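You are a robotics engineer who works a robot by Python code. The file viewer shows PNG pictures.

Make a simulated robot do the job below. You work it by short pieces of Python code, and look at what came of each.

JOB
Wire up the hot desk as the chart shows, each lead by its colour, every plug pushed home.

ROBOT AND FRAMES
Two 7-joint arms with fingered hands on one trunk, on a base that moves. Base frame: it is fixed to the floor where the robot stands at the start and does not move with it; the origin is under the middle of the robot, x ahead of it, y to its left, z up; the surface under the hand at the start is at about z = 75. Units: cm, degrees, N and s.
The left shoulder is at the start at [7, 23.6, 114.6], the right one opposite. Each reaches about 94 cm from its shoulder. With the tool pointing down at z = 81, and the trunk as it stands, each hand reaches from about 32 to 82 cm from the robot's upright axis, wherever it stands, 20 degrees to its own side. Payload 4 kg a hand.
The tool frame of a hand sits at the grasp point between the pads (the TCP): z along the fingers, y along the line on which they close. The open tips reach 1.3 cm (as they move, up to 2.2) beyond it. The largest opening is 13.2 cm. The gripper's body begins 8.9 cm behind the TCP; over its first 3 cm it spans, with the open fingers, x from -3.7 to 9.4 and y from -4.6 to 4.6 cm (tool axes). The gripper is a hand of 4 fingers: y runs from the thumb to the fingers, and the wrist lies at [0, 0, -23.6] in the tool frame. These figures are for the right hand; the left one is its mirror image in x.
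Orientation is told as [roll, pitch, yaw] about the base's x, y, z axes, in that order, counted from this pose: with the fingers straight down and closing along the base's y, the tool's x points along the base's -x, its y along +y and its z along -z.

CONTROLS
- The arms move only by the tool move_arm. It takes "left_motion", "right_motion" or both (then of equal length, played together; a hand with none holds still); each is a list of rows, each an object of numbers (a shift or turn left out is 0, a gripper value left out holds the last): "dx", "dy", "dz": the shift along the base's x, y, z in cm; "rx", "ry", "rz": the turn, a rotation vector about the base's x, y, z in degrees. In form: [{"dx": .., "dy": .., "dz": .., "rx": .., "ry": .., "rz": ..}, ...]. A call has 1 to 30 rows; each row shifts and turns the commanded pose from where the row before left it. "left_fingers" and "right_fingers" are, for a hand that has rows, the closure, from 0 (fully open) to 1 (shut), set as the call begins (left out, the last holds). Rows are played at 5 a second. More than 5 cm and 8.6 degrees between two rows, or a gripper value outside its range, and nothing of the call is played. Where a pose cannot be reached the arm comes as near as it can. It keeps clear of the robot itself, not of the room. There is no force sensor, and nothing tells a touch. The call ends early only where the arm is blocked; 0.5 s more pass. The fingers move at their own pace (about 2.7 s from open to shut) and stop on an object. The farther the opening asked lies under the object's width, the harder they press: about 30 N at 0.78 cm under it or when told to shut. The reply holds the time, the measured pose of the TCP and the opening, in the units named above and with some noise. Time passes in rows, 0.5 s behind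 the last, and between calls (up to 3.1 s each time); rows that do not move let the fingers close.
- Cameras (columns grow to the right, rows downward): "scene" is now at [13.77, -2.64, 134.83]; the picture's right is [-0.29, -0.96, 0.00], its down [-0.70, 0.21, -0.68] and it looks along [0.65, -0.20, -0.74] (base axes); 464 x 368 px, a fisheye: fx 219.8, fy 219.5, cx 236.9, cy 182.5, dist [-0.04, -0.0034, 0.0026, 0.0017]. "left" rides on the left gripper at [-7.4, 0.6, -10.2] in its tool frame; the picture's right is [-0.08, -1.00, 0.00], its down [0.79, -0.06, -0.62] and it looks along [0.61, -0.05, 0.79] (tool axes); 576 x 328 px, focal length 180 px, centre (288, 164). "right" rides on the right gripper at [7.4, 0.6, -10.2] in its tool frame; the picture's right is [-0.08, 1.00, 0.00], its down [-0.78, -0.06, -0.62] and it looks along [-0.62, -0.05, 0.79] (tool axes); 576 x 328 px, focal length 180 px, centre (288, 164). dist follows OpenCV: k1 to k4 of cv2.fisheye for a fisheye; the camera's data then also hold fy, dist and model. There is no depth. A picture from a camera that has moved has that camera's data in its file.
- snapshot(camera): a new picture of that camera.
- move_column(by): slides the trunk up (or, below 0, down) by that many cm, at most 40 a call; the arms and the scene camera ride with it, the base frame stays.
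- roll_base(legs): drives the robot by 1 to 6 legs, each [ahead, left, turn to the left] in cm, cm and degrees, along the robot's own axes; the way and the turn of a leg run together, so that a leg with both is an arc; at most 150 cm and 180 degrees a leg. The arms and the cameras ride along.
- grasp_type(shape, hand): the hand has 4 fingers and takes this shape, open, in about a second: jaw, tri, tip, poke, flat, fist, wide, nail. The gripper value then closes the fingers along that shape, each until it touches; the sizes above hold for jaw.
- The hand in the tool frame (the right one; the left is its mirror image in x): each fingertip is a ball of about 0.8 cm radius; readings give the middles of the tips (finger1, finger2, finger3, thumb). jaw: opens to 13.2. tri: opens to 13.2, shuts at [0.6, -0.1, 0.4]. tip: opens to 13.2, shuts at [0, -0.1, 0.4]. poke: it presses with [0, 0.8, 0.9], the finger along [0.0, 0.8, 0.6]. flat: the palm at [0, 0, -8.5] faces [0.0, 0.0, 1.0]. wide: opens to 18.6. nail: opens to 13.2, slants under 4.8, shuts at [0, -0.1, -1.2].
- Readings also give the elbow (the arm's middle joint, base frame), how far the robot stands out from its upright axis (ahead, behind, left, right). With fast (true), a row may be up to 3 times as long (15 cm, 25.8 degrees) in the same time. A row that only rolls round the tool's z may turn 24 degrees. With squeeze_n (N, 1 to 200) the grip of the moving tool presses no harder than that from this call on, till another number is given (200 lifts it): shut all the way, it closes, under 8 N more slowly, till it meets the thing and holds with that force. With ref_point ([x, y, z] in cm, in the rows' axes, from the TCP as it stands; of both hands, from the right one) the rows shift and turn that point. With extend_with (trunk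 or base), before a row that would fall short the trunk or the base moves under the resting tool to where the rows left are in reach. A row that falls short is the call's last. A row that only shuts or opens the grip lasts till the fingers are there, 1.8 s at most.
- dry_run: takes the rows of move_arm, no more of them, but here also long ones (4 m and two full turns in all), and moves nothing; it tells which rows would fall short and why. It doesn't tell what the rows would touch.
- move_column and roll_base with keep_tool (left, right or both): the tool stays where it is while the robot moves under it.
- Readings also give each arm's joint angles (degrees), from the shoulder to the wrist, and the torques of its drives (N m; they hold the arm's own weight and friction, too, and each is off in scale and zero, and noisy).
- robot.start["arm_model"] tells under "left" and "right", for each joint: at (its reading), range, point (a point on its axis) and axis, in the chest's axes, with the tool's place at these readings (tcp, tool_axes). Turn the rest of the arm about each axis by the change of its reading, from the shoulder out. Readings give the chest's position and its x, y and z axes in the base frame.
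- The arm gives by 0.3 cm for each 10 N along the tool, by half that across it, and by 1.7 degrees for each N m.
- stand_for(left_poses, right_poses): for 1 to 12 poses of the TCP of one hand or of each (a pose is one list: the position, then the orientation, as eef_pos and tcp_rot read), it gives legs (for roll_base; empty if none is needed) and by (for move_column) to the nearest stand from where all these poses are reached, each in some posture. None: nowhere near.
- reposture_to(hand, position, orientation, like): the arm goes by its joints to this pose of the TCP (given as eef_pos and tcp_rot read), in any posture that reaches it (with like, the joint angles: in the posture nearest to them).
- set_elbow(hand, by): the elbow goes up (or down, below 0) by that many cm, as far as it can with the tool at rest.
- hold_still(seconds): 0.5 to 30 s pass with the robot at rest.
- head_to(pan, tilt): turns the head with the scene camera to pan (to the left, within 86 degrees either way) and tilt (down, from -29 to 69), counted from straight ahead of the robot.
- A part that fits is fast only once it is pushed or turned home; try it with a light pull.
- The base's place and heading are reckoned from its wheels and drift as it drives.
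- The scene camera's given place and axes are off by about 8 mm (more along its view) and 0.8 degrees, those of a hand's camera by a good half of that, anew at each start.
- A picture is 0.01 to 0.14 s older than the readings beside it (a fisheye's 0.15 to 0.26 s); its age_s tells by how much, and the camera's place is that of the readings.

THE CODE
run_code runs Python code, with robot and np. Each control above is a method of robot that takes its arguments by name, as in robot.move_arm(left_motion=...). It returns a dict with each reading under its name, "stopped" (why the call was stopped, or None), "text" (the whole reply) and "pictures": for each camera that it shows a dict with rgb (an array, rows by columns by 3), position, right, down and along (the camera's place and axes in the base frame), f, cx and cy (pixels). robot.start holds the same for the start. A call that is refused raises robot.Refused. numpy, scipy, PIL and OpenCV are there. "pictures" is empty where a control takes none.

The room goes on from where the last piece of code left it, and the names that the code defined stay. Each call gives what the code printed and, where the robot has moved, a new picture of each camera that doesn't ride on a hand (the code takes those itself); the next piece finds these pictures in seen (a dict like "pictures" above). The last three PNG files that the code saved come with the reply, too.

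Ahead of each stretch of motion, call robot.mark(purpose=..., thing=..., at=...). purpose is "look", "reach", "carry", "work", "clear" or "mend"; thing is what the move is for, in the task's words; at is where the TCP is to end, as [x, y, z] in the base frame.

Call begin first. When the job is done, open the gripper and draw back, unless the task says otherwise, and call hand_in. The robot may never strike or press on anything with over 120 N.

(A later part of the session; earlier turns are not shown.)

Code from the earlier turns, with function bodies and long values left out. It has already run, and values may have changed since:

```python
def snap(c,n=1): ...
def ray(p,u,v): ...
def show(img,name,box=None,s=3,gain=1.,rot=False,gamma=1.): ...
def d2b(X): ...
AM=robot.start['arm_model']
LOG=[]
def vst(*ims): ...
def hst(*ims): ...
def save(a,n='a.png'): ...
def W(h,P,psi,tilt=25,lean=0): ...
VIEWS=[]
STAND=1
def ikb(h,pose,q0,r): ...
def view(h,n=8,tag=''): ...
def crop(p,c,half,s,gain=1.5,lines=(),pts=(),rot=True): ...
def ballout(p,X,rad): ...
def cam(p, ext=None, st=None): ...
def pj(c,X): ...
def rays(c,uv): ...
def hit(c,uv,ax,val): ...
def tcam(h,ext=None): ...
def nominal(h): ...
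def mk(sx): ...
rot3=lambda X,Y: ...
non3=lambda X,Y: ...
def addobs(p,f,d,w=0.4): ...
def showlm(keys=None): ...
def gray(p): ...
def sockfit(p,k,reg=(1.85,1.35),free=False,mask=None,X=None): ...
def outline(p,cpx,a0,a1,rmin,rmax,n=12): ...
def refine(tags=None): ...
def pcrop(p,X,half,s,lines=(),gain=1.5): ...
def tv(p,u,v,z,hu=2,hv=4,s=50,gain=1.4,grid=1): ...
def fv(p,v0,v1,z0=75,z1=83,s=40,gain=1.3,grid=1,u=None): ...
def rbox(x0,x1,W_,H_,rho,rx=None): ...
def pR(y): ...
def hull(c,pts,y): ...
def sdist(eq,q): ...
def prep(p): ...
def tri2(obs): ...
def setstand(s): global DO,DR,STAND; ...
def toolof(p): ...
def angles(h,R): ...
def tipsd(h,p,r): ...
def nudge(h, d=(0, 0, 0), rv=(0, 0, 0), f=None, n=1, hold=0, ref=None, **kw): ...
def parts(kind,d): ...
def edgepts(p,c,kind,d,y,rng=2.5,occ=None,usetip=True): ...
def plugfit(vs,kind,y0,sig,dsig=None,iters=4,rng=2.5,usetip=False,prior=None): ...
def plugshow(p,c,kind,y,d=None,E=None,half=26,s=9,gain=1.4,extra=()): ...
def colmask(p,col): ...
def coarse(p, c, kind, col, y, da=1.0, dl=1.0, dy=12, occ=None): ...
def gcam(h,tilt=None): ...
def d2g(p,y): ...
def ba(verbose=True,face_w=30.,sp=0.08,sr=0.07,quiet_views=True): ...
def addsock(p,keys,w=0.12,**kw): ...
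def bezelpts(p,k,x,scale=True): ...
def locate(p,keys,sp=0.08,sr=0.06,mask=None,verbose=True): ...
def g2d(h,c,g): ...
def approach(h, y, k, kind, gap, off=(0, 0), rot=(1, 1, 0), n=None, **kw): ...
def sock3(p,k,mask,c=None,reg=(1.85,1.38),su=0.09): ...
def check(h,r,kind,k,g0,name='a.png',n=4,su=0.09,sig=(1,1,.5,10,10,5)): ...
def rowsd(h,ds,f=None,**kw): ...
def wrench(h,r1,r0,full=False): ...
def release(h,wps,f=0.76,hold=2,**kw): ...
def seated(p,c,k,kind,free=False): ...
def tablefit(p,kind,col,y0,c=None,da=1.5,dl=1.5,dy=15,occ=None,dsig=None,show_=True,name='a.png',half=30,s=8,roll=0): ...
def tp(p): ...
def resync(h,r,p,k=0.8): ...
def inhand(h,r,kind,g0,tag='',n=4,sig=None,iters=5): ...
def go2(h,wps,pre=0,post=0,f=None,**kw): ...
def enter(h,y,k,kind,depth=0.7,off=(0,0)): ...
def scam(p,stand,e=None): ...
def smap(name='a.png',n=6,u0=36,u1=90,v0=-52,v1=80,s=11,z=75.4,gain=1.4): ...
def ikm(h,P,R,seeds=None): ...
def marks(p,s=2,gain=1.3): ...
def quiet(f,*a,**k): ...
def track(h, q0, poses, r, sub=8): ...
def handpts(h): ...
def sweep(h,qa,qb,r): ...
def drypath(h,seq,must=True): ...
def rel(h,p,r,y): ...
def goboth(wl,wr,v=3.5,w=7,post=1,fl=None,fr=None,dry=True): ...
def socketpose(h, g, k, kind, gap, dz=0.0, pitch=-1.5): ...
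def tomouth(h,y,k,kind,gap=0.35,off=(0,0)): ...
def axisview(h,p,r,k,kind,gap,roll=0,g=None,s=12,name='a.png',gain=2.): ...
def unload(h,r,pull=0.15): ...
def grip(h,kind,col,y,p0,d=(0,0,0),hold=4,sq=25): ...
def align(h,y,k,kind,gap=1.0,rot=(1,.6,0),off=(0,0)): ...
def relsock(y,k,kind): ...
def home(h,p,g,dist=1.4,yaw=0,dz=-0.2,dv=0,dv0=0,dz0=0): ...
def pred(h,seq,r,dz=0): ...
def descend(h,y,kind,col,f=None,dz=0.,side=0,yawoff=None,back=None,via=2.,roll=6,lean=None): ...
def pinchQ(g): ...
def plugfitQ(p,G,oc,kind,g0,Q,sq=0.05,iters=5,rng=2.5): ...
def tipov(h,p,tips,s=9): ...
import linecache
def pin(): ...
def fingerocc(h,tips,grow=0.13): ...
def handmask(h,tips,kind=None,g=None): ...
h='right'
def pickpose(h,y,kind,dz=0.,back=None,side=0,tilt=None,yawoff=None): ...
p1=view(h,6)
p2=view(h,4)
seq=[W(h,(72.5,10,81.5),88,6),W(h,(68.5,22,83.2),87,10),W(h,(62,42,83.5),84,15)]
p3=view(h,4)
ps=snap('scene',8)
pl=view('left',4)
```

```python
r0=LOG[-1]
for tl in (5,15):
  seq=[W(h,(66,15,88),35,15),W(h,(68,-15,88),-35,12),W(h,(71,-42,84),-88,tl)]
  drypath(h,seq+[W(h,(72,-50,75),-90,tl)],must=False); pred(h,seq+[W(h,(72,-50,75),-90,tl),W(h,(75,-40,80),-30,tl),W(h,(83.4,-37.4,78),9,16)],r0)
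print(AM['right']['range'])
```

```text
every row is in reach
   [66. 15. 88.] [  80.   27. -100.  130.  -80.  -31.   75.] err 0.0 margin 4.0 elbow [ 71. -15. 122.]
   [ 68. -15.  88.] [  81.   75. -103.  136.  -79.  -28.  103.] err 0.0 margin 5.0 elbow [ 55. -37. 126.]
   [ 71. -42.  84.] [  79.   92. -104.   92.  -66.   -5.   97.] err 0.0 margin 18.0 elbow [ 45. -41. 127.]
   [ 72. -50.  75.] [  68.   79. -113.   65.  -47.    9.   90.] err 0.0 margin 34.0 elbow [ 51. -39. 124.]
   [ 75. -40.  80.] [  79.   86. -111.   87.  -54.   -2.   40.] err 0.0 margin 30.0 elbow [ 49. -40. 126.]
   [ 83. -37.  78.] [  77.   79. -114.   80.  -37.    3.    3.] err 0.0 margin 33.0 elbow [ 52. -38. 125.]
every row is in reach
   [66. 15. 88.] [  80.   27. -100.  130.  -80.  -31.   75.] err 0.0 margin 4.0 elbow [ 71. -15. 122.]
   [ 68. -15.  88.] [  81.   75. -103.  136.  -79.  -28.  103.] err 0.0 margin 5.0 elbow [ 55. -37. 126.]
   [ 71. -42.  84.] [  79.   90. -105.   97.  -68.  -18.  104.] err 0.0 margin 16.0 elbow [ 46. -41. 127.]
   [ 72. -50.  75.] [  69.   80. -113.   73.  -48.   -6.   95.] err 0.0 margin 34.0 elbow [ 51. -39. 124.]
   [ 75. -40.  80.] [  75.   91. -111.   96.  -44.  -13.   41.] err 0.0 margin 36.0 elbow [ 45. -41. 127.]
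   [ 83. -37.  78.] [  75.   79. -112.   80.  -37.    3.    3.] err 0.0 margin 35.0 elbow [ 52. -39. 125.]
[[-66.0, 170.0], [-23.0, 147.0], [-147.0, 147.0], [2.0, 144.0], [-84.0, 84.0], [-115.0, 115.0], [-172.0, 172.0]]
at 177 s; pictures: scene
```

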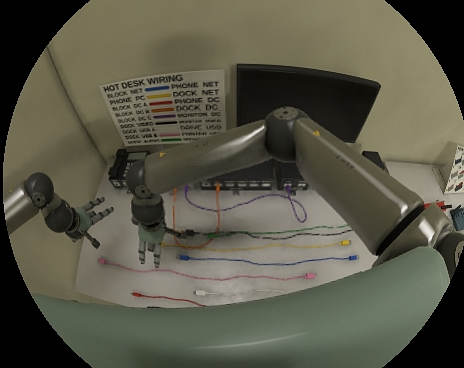

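```python
TILT=5.
seq=[W(h,(69,15,86),55,15),W(h,(73,-15,86),-10,12),W(h,(71,-42,84),-88,TILT)]
drypath(h,seq); pred(h,seq,r0)
robot.mark(purpose='mend',thing='green lead',at=list(d2b((71,-42,84))))
r=go2(h,seq,f=0.82,v=4.5,w=8,post=1)
p=view(h,6); tp(p); show(p['rgb'],'b.png',s=2,gain=1.4); ps=smap('a.png',n=3,v0=-70,v1=62)
```

```text
every row is in reach
   [69. 15. 86.] [  79.   34. -102.  124.  -67.  -27.   38.] err 0.0 margin 17.0 elbow [ 70. -19. 122.]
   [ 73. -15.  86.] [  80.   76. -103.  126.  -67.  -26.   64.] err 0.0 margin 17.0 elbow [ 54. -38. 126.]
   [ 71. -42.  84.] [  79.   92. -104.   92.  -66.   -5.   97.] err 0.0 margin 18.0 elbow [ 45. -41. 127.]
t 182.9 None rows 27 pos [ 71.14 -41.84  84.35] err [0.14 0.16 0.35] ang [-87.9   5.    0. ] w 2.39 q [71.0, 92.0, -95.0, 93.0, -66.0, -6.0, 98.0] tips [[2.27, 10.21, -1.2], [0.02, 2.01, -1.14], [-2.35, 10.27, -1.29], [-0.02, -2.17, -1.36]]
   tool [ 71.19 -41.97  84.34] [-88.   5.  -0.] cmd [ 71. -42.  84.]
at 183 s; pictures: scene, b.png, a.png
```

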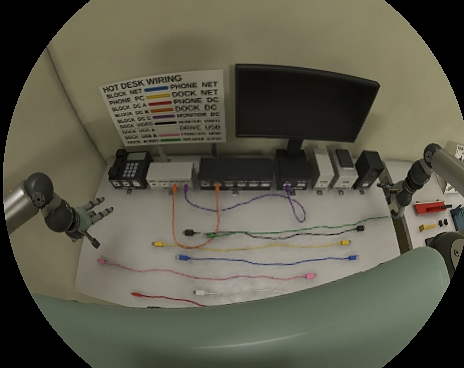

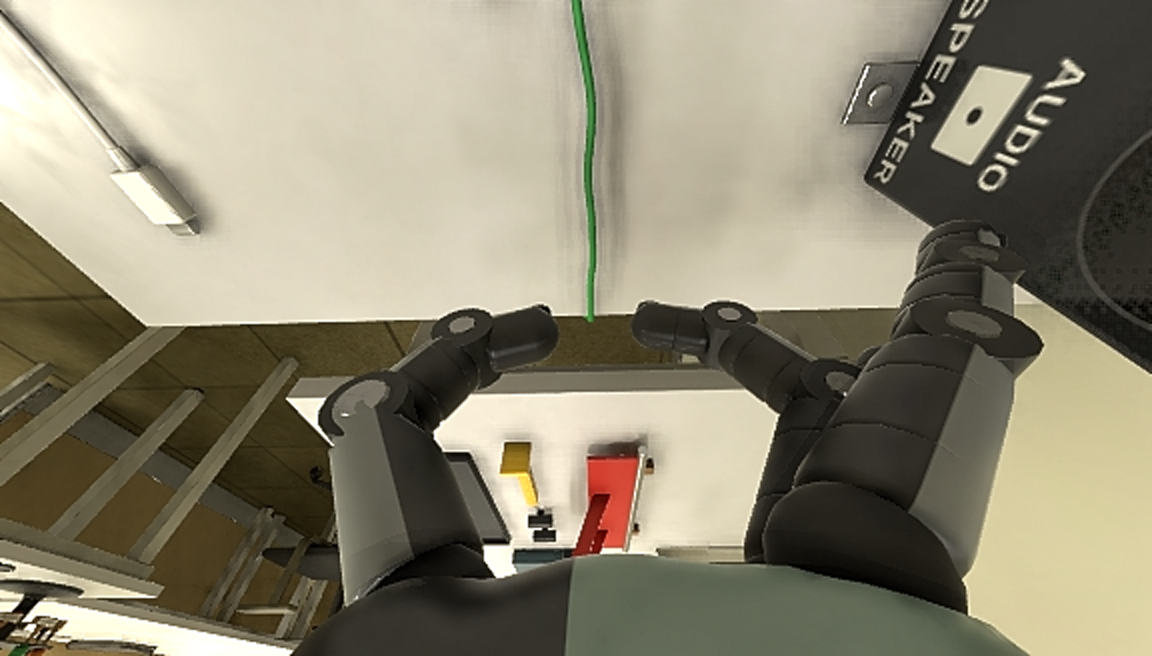

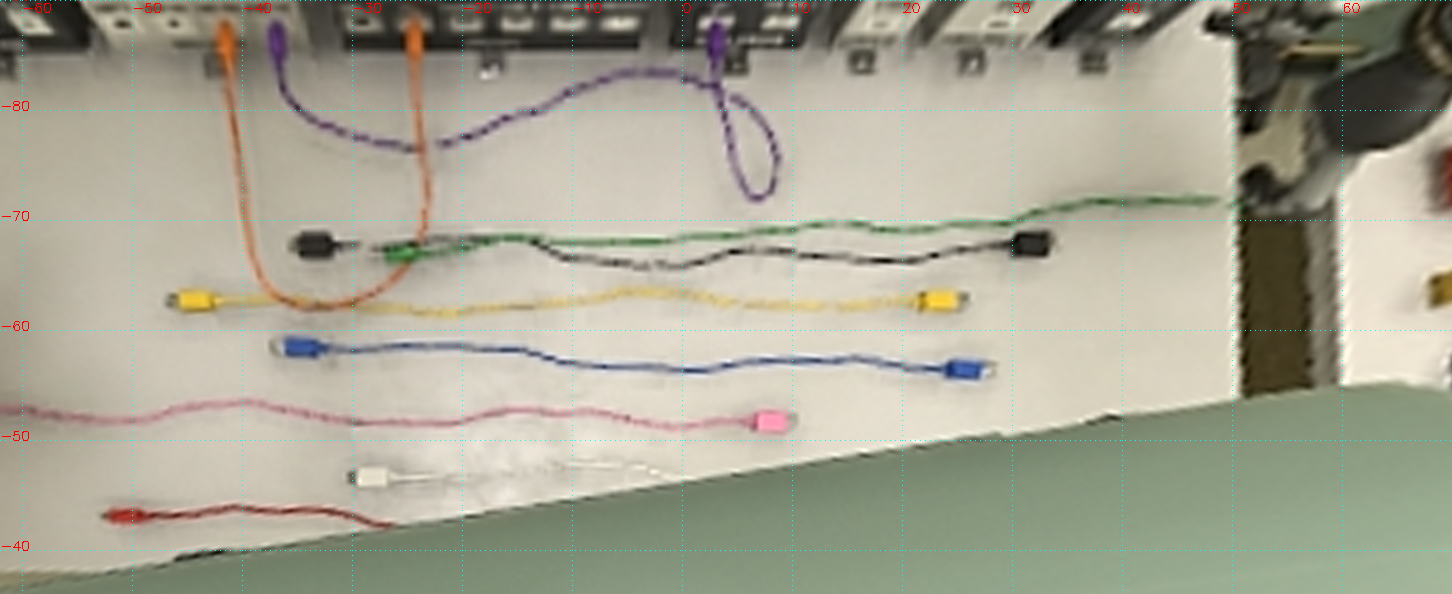

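```python
def cordpts(p,col,z=75.6,rows=range(2,328,6),cols=(250,330)):
    m=colmask(p,col); out=[]
    for y_ in rows:
        xs=np.nonzero(m[y_,cols[0]:cols[1]])[0]
        if len(xs): out.append(hit(cam(p),np.array([xs.mean()+cols[0],y_]),2,z))
    return np.array(out)
cp=cordpts(p,'green'); print(cp[::2].round(2))
uc=np.interp(47,-cp[:,1],cp[:,0]); print(uc)
TILT=3.
seq=[W(h,(uc+0.08,-46.3,77.5),-90,TILT),W(h,(uc+0.08,-46.8,74.3),-90,TILT)]
drypath(h,seq); rf=r
r=go2(h,seq,f=0.84,v=2.6,post=1); wrench(h,r,rf)
p=view(h,6); tp(p); save(crop(p,pj(gcam(h),[0,0,.5]),(70,55),8,1.7),'a.png')
```

```text
[[ 70.88 -33.93  75.6 ]
 [ 70.97 -34.65  75.6 ]
 [ 71.12 -35.42  75.6 ]
 [ 71.27 -36.25  75.6 ]
 [ 71.39 -37.15  75.6 ]
 [ 71.43 -38.11  75.6 ]
 [ 71.27 -39.15  75.6 ]
 [ 71.21 -40.29  75.6 ]
 [ 71.29 -41.54  75.6 ]
 [ 71.39 -42.91  75.6 ]
 [ 71.44 -44.41  75.6 ]
 [ 71.43 -46.09  75.6 ]
 [ 71.29 -47.94  75.6 ]
 [ 71.2  -50.03  75.6 ]]
71.29424979738883
every row is in reach
t 184.4 None rows 7 pos [ 71.48 -47.06  74.62] err [ 0.11 -0.26  0.32] ang [-89.6   3.   -0.2] w 2.18 q [60.0, 82.0, -101.0, 72.0, -50.0, 5.0, 92.0] tips [[2.32, 10.37, -1.35], [-0.04, 1.78, -1.12], [-2.35, 10.27, -1.29], [0.03, -2.09, -1.28]]
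   push force (desk) [ 0.1 -0.5  1.2] res [-0.28  2.71 -2.34 -0.36  0.28  0.37  0.03]
   tool [ 71.35 -46.97  74.65] [-89.9   2.9  -0.1] cmd [ 71.37 -46.8   74.3 ]
at 184 s; pictures: scene, a.png
```

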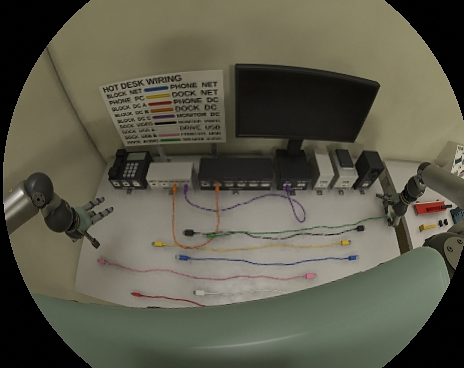

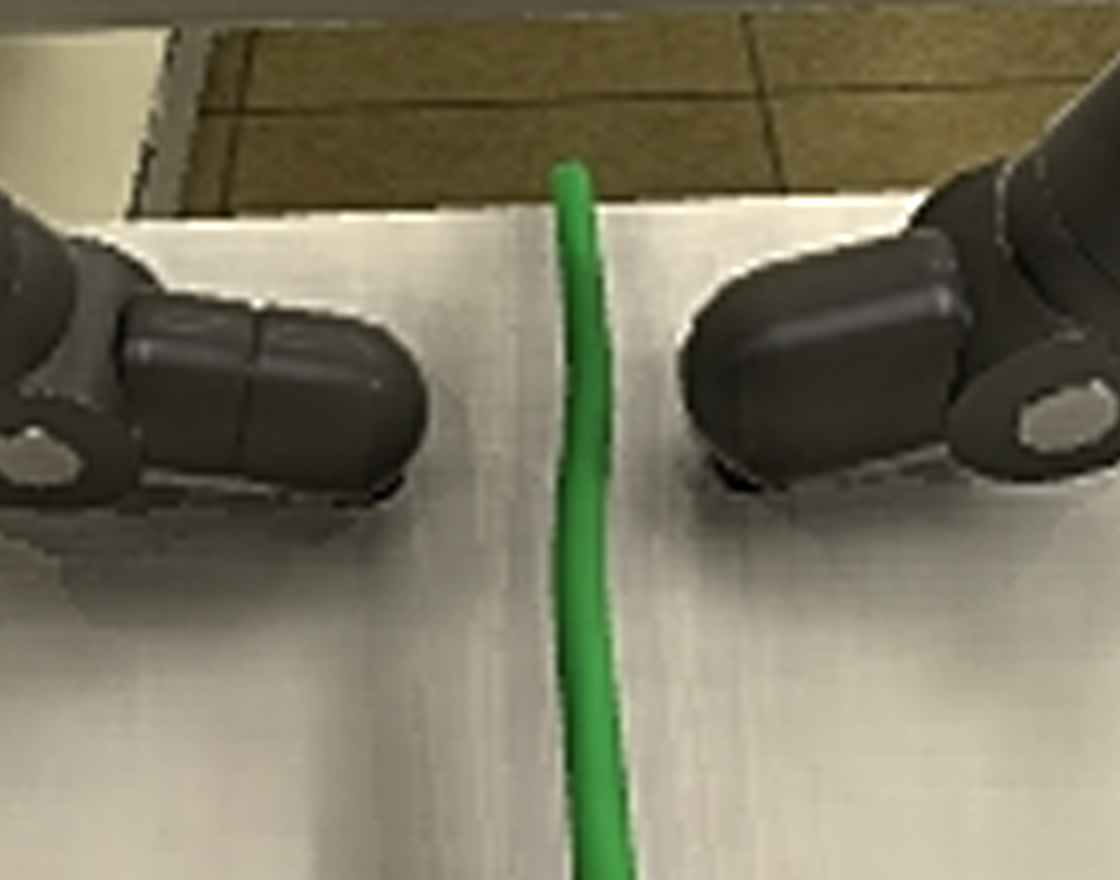

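```python
pa=VIEWS[-2]
def cordrow(p,y_,cols=(270,320)):
    im=p['rgb'].astype(float)[y_,cols[0]:cols[1]]; gch=im[:,1]-(im[:,0]+im[:,2])/2; gch=np.clip(gch-np.median(gch),0,None); k=gch.argmax()
    lum=im[:,0]; bg=(lum[max(k-7,0)]+lum[min(k+7,len(lum)-1)])/2; w=np.clip((bg-lum)/(bg-lum[k]+1e-6),0,1); w[:max(k-5,0)]=0; w[k+6:]=0
    return (w*np.arange(*cols)).sum()/w.sum(), w.sum()
for z in (75.3,75.8,76.3,76.8):
    A=np.array([hit(cam(pa),np.array([cordrow(pa,y_)[0],y_]),2,z) for y_ in range(40,155,2)]); B=np.array([hit(cam(p),np.array([cordrow(p,y_)[0],y_]),2,z) for y_ in range(10,190,2)])
    vv=np.arange(-48.5,-40.5,0.25); a=np.interp(vv,A[::-1,1],A[::-1,0]); b=np.interp(vv,B[::-1,1],B[::-1,0]); print(z,np.std(a-b).round(3),np.mean(a-b).round(2))
for y_ in range(20,200,20):
    x_,w_=cordrow(p,y_); X_=hit(cam(p),np.array([x_,y_]),2,75.2); dep=(X_-cam(p)[0])@cam(p)[1][:,2]; print(y_,X_.round(1),(w_*dep/180).round(3))
```

```text
75.3 0.012 0.24
75.8 0.013 0.22
76.3 0.014 0.19
76.8 0.024 0.17
20 [ 71.  -39.3  75.2] 0.329
40 [ 71.  -40.   75.2] 0.332
60 [ 71.  -40.8  75.2] 0.373
80 [ 71.1 -41.7  75.2] 0.389
100 [ 71.2 -42.7  75.2] 0.411
120 [ 71.2 -43.9  75.2] 0.436
140 [ 71.3 -45.3  75.2] 0.447
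160 [ 71.1 -47.   75.2] 0.44
180 [ 71.1 -49.   75.2] 0.417
at 184 s; pictures: none, as the robot has not moved
```

```python
r=rowsd(h,[(-0.1,0,-0.1)]+[(0,0,0)]*4,f=1.0,squeeze_n=8)
p1=view(h,4)
r=rowsd(h,[(0,0,0.8),(0,0,1.0),(0,-0.4,1.4),(0,-0.5,1.6),(0,-0.5,1.6),(0,-0.2,1.2)])
p2=view(h,4); tp(p2)
save(hst(crop(p1,pj(gcam(h),[0,0,.5]),(50,55),6,1.7),crop(p2,pj(gcam(h),[0,0,.5]),(50,55),6,1.7)),'a.png')
ps=snap('scene',4); show(ps['rgb'],'b.png',box=(330,160,450,260),s=8,gain=1.5)
```

```text
t 185.9 None pos [ 71.39 -46.79  74.86] err [0.12 0.01 0.66] ang [-89.7   3.1  -0.1] w 0.0 tips [[2.32, 10.37, -1.35], [-0.02, 0.62, -0.97], [-2.35, 10.27, -1.29], [0.01, -1.11, -1.22]] tq [7.46, 10.68, 5.41, -2.3, 0.34, -0.06, -0.14]
t 187.7 None pos [ 71.32 -48.46  81.98] err [ 0.04 -0.06  0.18] ang [-89.6   2.9   0. ] w 0.0 tips [[2.29, 7.79, 0.42], [-0.01, 0.45, -1.1], [-2.28, 7.8, 0.39], [-0.01, -1.09, -1.34]] tq [7.81, 10.21, 7.96, -2.49, -0.01, -0.07, -0.17]
   tool [ 71.27 -48.42  81.77] [-89.8   3.   -0.1] cmd [ 71.27 -48.4   81.8 ]
at 188 s; pictures: scene, a.png, b.png
```

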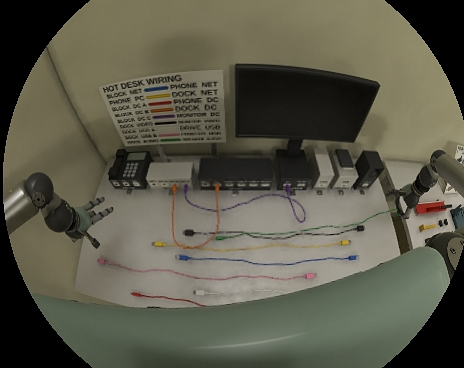

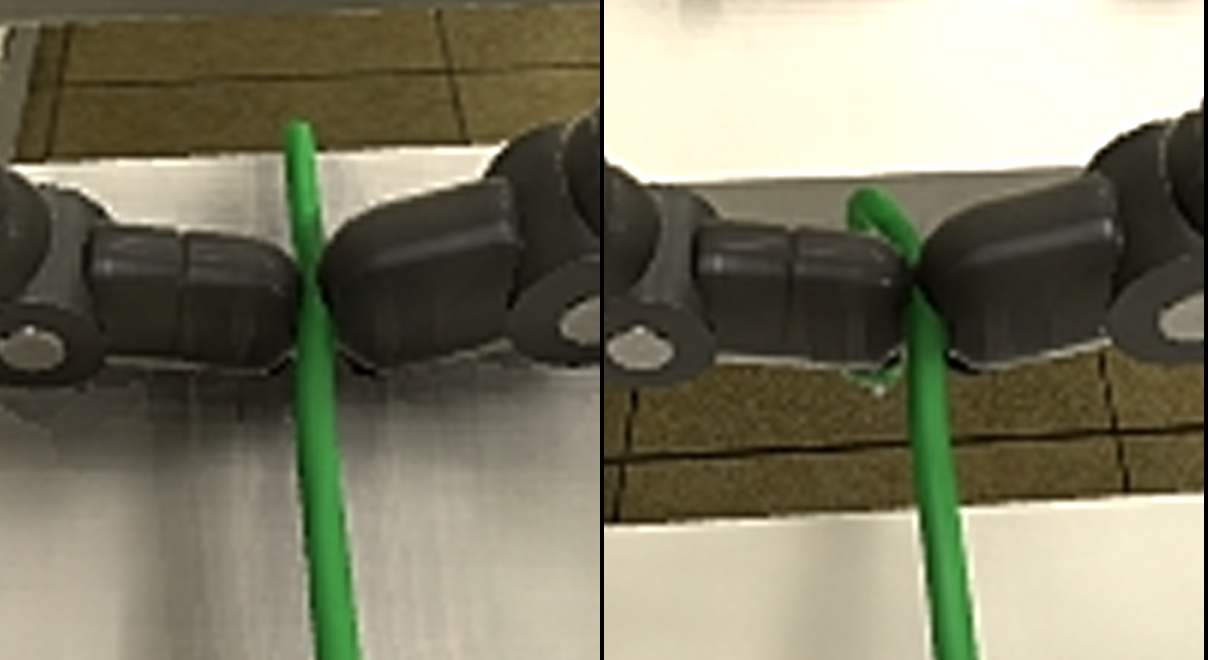

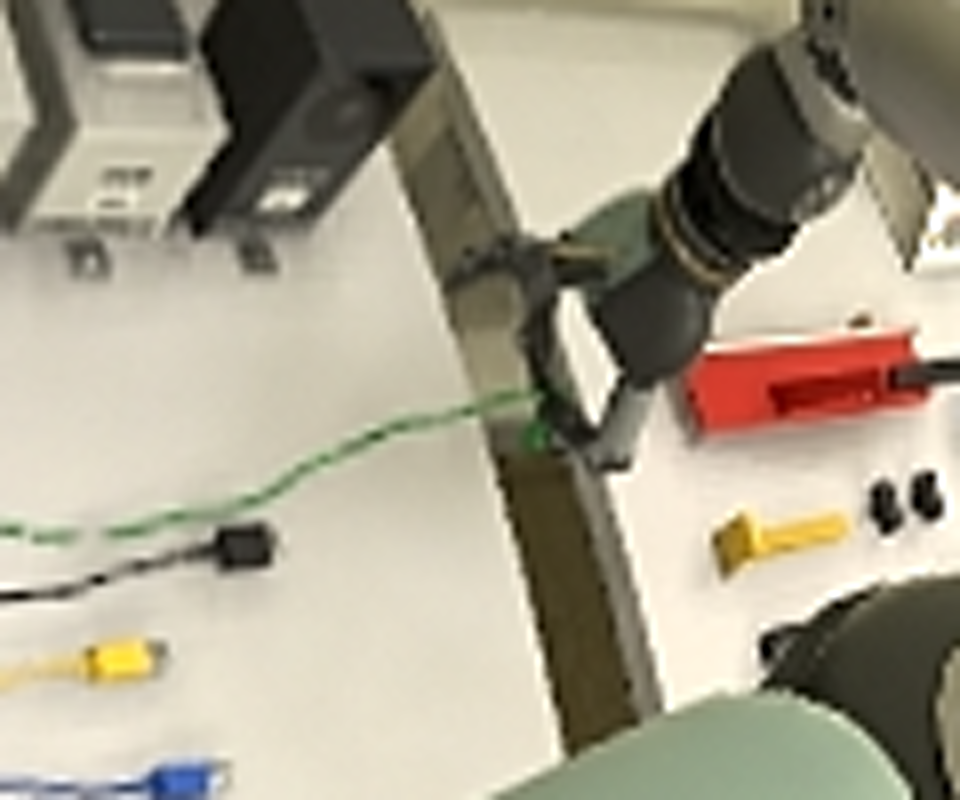

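```python
ps=smap('a.png',n=6,v0=-70,v1=62); sc=scam(ps,STAND)
save(crop(p2,pj(gcam(h),[0,0,.5]),(30,25),18,1.7),'b.png'); show(ps['rgb'],'c.png',box=(375,190,425,230),s=20,gain=1.6)
print(pj(gcam(h),[0,0,.5]))
```

```text
[296.13092538 159.08367757]
at 188 s; pictures: a.png, b.png, c.png
```

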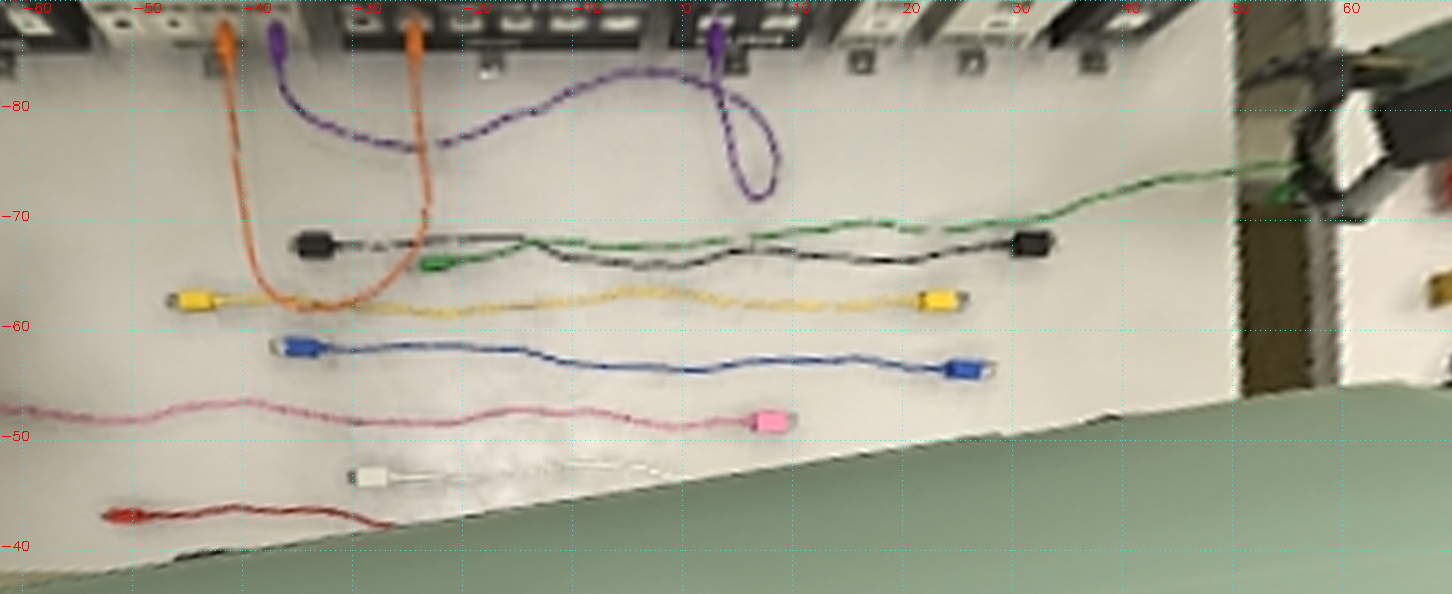

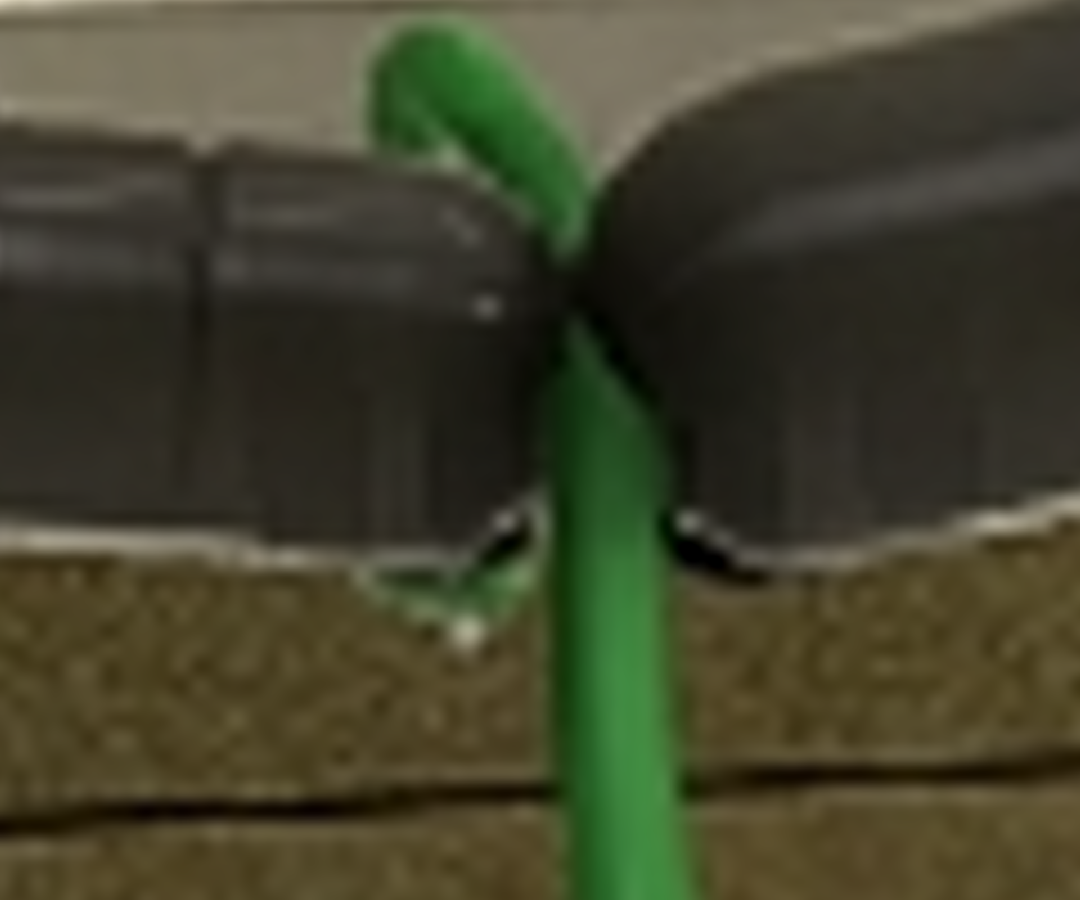

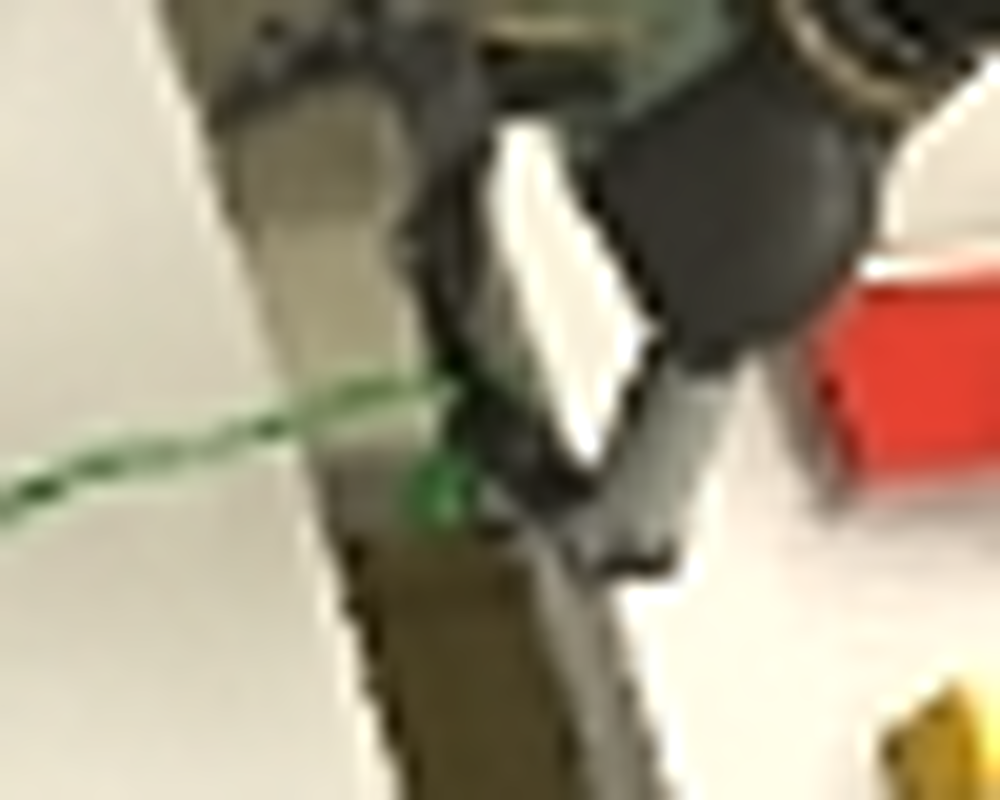

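```python
def tri_rays(L):
    A=sum(np.eye(3)-np.outer(d,d) for o,d in L); b=sum((np.eye(3)-np.outer(d,d))@o for o,d in L); X=np.linalg.solve(A,b)
    return X,[np.linalg.norm(np.cross(X-o,d)).round(2) for o,d in L]
def hray(p,uv): c=cam(p); d=rays(c,np.array(uv,float)); return c[0],d/np.linalg.norm(d)
def sray(ps,uv): q=scam(ps,STAND); return q['position'],ray(q,*uv)
print(tri_rays([hray(p2,(301.1,150.8)),sray(ps,(396.5,214.3))]))
```

```text
(array([ 71.60739287, -52.03415937,  77.29706118]), [np.float64(0.47), np.float64(0.47)])
at 188 s; pictures: none, as the robot has not moved
```

```python
robot.mark(purpose='mend',thing='green lead',at=list(d2b((72.3,-33.5,76))))
seq=[W(h,(71.4,-47,83.6),-90,3),W(h,(71.8,-42,83),-90,3),W(h,(72.1,-38,79.5),-90,3),W(h,(72.3,-33.5,76),-90,3)]
drypath(h,seq)
r=go2(h,seq,v=2.2,post=0)
p=view(h,4); tp(p); save(crop(p,pj(gcam(h),[2,0,.5]),(90,70),6,1.6),'a.png'); ps=smap('b.png',n=3,v0=-70,v1=62)
```

```text
every row is in reach
t 190.8 None rows 10 pos [ 72.2  -33.47  76.13] err [-0.1   0.03  0.13] ang [-89.9   3.    0.1] w 0.0 q [60.0, 81.0, -96.0, 93.0, -55.0, -9.0, 109.0] tips [[2.24, 7.81, 0.27], [-0.01, 0.45, -1.1], [-2.28, 7.8, 0.39], [-0.01, -1.09, -1.34]]
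   tool [ 72.36 -33.56  76.13] [-89.8   3.1   0.1] cmd [ 72.3 -33.5  76. ]
at 191 s; pictures: scene, a.png, b.png
```

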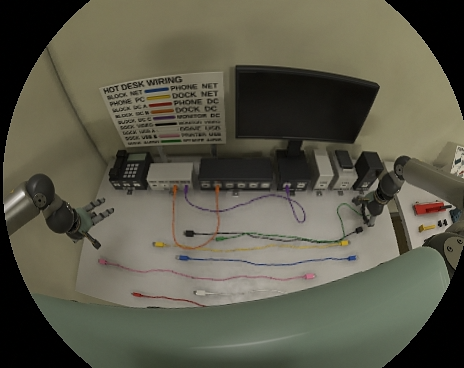

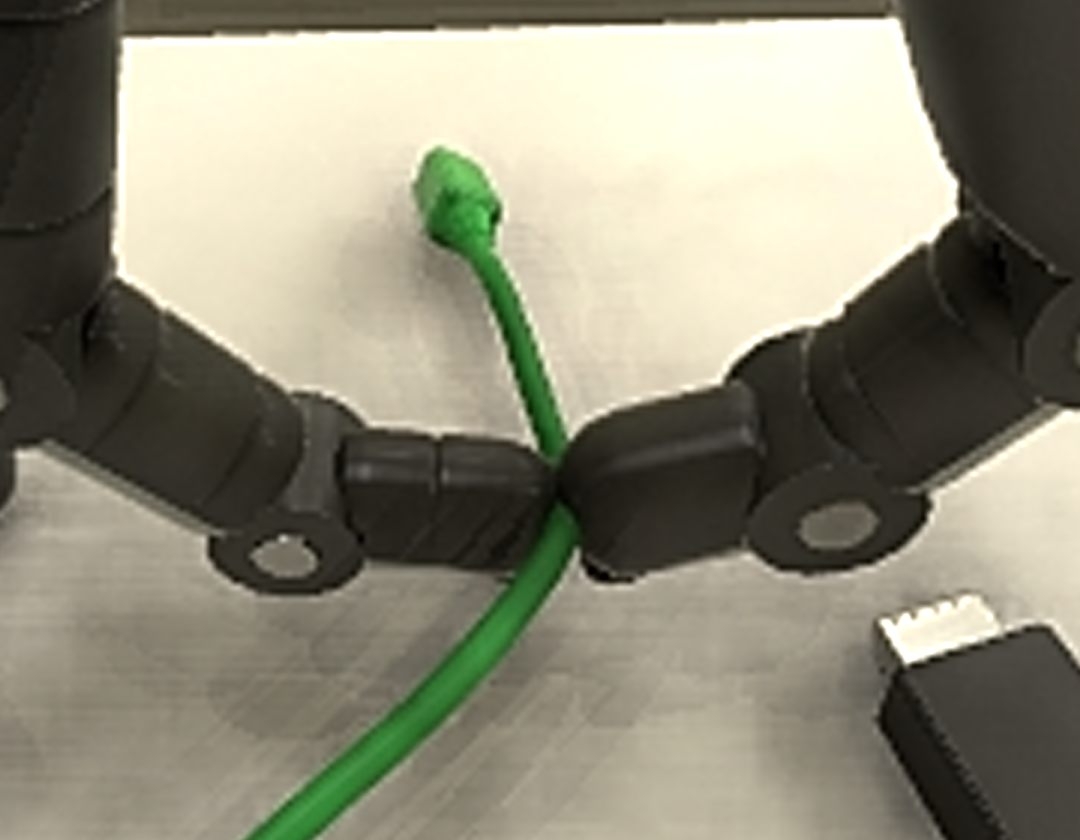

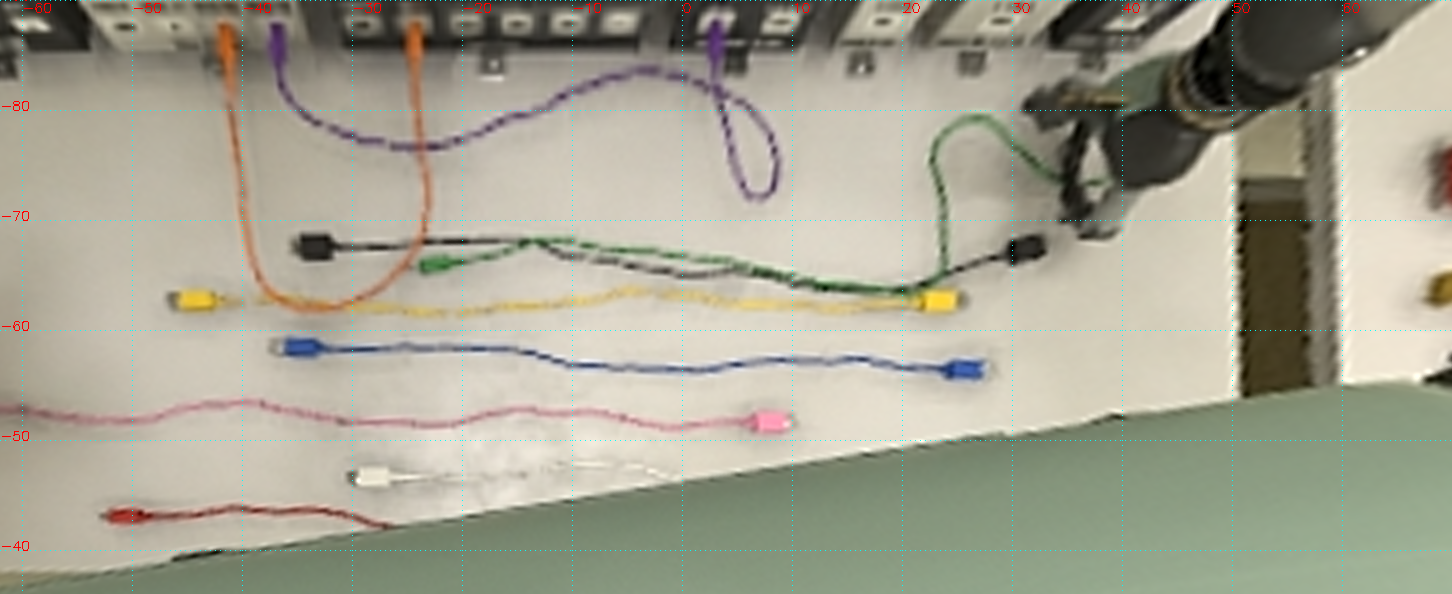

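```python
robot.mark(purpose='reach',thing='green lead',at=list(d2b((74.3,-38.5,79.5))))
r=go2(h,[W(h,(72.6,-34.3,78.5),-87,4),W(h,(74.0,-38.3,79.5),-80,5)],pre=2,f=0.83,v=2.2,post=1)
p=view(h,6); tp(p); save(crop(p,pj(gcam(h),[0,0,-3]),(90,70),6,1.4),'a.png'); ps=smap('b.png',n=3,v0=-70,v1=62)
```

```text
t 193.5 None rows 8 pos [ 74.06 -38.39  79.59] err [ 0.06 -0.09  0.09] ang [-79.9   5.3  -0.2] w 2.32 q [63.0, 84.0, -94.0, 89.0, -60.0, -8.0, 94.0] tips [[2.35, 10.21, -1.18], [-0.02, 2.0, -1.11], [-2.32, 10.11, -1.08], [-0.01, -2.05, -1.27]]
   tool [ 74.1  -38.39  79.53] [-79.9   5.1  -0.4] cmd [ 74.  -38.3  79.5]
at 195 s; pictures: scene, a.png, b.png
```

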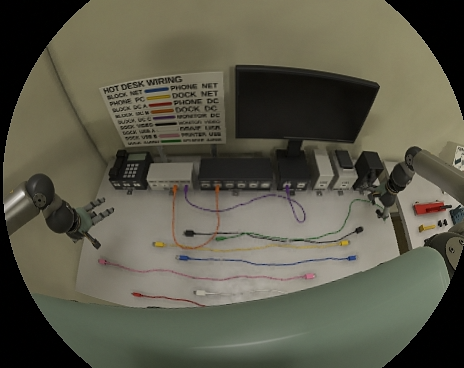

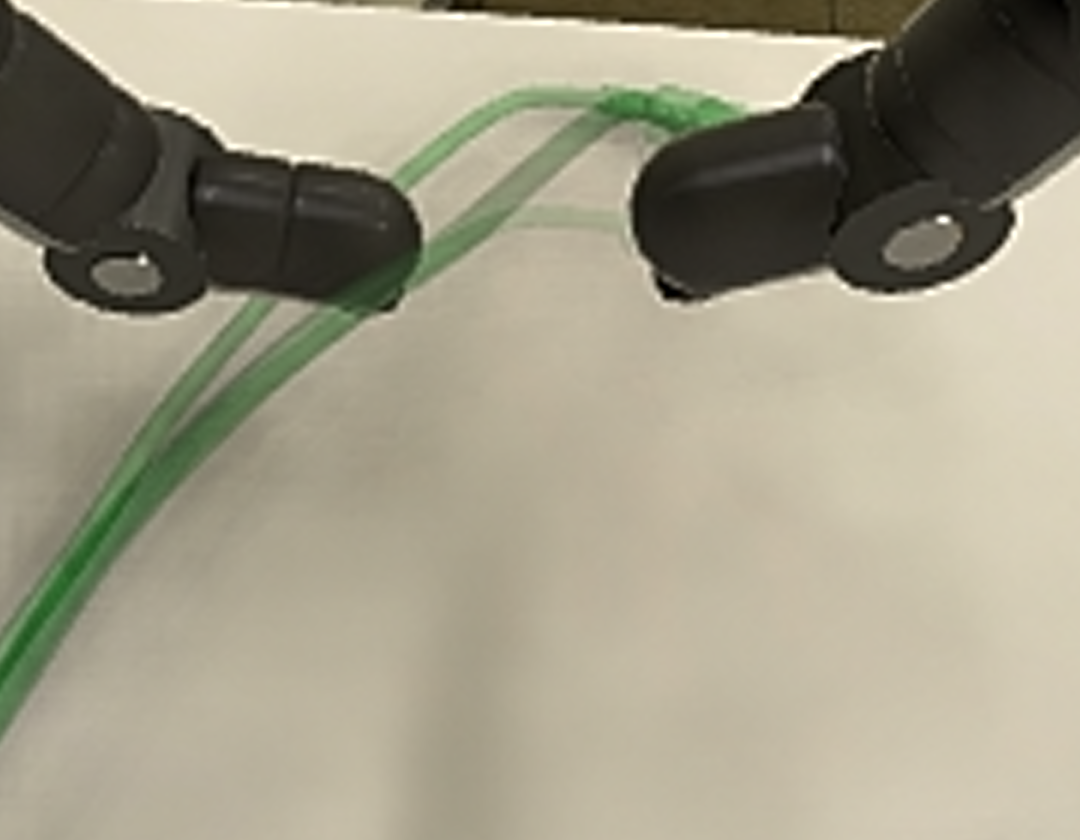

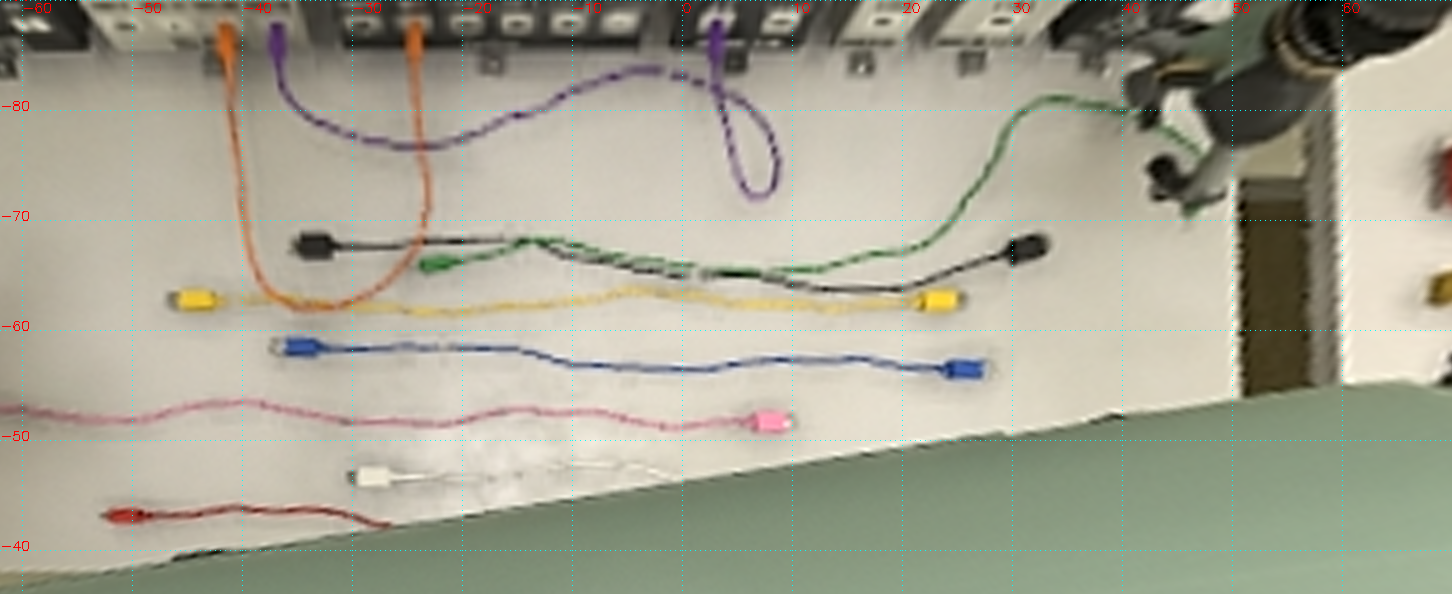

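```python
p=view(h,6); tp(p); save(crop(p,pj(gcam(h),[0,0,-1]),(90,50),7,1.4),'a.png'); ps=snap('scene',6); show(ps['rgb'],'b.png',box=(340,170,420,240),s=13,gain=1.5)
print(hit(cam(p),pj(gcam(h),[0,0,-1]),2,75.6))
```

```text
tool [ 74.1  -38.39  79.52] [-79.9   5.1  -0.4] cmd [ 74.  -38.3  79.5]
[ 74.46342796 -40.68353408  75.6       ]
at 195 s; pictures: a.png, b.png
```

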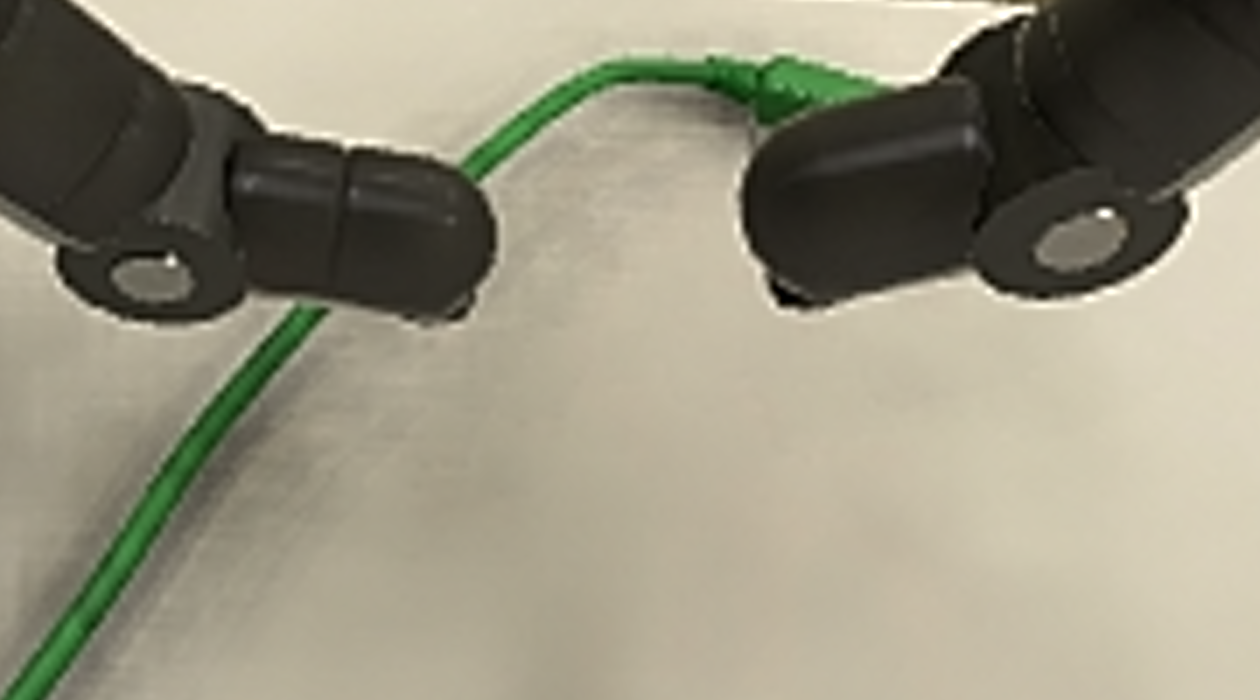

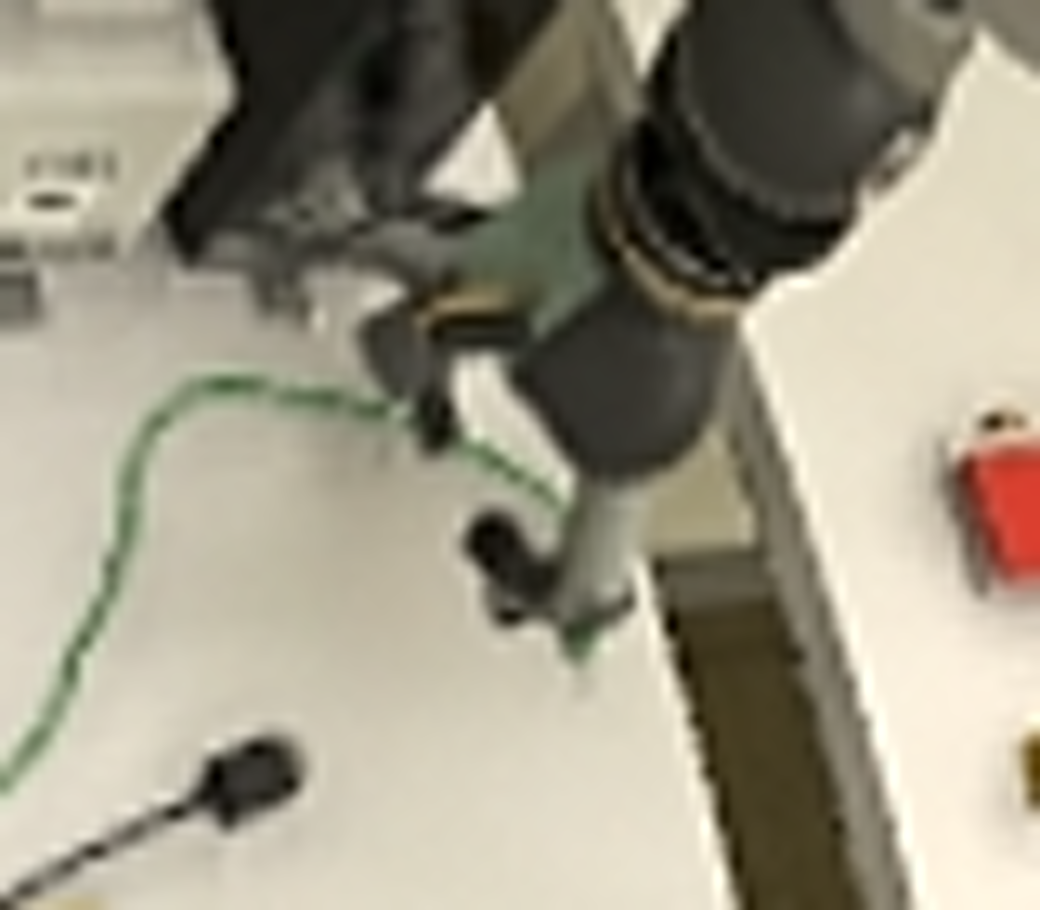

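```python
c0=pj(gcam(h),[0,0,-1]); cv=lambda X,Y: (c0[0]+90-X/7,c0[1]+50-Y/7)
for X,Y in [(620,70),(712,73),(768,90),(850,103)]: print(hit(cam(p),np.array(cv(X,Y)),2,75.5).round(2))
o_,d_=sray(ps,(340+578/13-.5,170+655/13-.5)); print(o_+d_*(75.5-o_[2])/d_[2])
r0=LOG[-1]
for psi in (-160,-175,-185):
    seq=[W(h,(73,-44,79.5),(psi-80)/2,3),W(h,(72.3,-46,79.5),psi,3),W(h,(72.3,-46,74.5),psi,3)]
    drypath(h,seq,must=False); pred(h,seq,r0)
```

```text
[ 75.46 -46.81  75.5 ]
[ 73.88 -46.91  75.5 ]
[ 72.89 -46.57  75.5 ]
[ 71.49 -46.39  75.5 ]
[ 70.45977409 -45.92944365  75.5       ]
every row is in reach
   [ 73. -44.  80.] [ 61.  83. -93.  76. -60.   1. 123.] err 0.0 margin 24.0 elbow [ 50. -40. 125.]
   [ 72. -46.  80.] [ 59.  82. -91.  71. -62.   5. 158.] err 0.0 margin 14.0 elbow [ 50. -40. 125.]
   [ 72. -46.  74.] [ 54.  77. -93.  64. -55.   8. 159.] err 0.0 margin 13.0 elbow [ 52. -38. 122.]
every row is in reach
   [ 73. -44.  80.] [ 61.  83. -92.  76. -61.   2. 130.] err 0.0 margin 23.0 elbow [ 50. -40. 125.]
   [ 72. -46.  80.] [ 31.  81. -56.  68. -68.   1. 168.] err 0.0 margin 4.0 elbow [ 49. -39. 123.]
   [ 72. -46.  74.] [ 30.  75. -57.  60. -64.   0. 165.] err 0.0 margin 7.0 elbow [ 50. -38. 120.]
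every row is in reach
   [ 73. -44.  80.] [ 61.  83. -92.  75. -61.   2. 135.] err 0.0 margin 23.0 elbow [ 50. -40. 125.]
   [ 72. -46.  80.] [ 11.  75. -23.  64. -76.  -9. 172.] err 0.0 margin 0.0 elbow [ 48. -39. 119.]
   [ 72. -46.  74.] [ 14.  69. -27.  56. -72. -11. 166.] err 0.0 margin 6.0 elbow [ 49. -37. 116.]
at 195 s; pictures: scene
```

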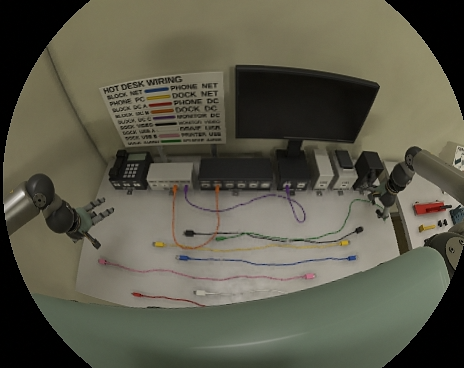

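```python
TILT=3.
seq=[W(h,(72.6,-40.5,79.8),-95,4),W(h,(72.3,-44.5,79.8),-140,3),W(h,(72.6,-46.4,79),-176,3)]
drypath(h,seq)
robot.mark(purpose='reach',thing='green lead',at=list(d2b((72.3,-46.4,74.5))))
r=go2(h,seq,v=3,w=8,post=1,f=0.82)
p=view(h,6); tp(p)
y=tablefit(p,'au','green',[70.4,-46,0,-196,0,0],da=1.5,dl=1.5,dy=15,occ=fingerocc(h,r[h+'_fingertips']),roll=15)
```

```text
every row is in reach
t 198.5 None rows 15 pos [ 72.67 -46.48  79.09] err [ 0.07 -0.08  0.09] ang [-1.758e+02  3.400e+00 -1.000e-01] w 2.34 q [55.0, 81.0, -86.0, 68.0, -63.0, 6.0, 172.0] tips [[2.35, 10.21, -1.18], [-0.02, 2.0, -1.11], [-2.32, 10.11, -1.08], [-0.05, -2.18, -1.34]]
   tool [ 72.63 -46.37  79.13] [-175.9    3.4   -0.2] cmd [ 72.6 -46.4  79. ]
   on table [  70.34  -45.78   75.53 -198.85    0.      9.6 ] (77, 0.199)
at 198 s; pictures: scene, a.png
```

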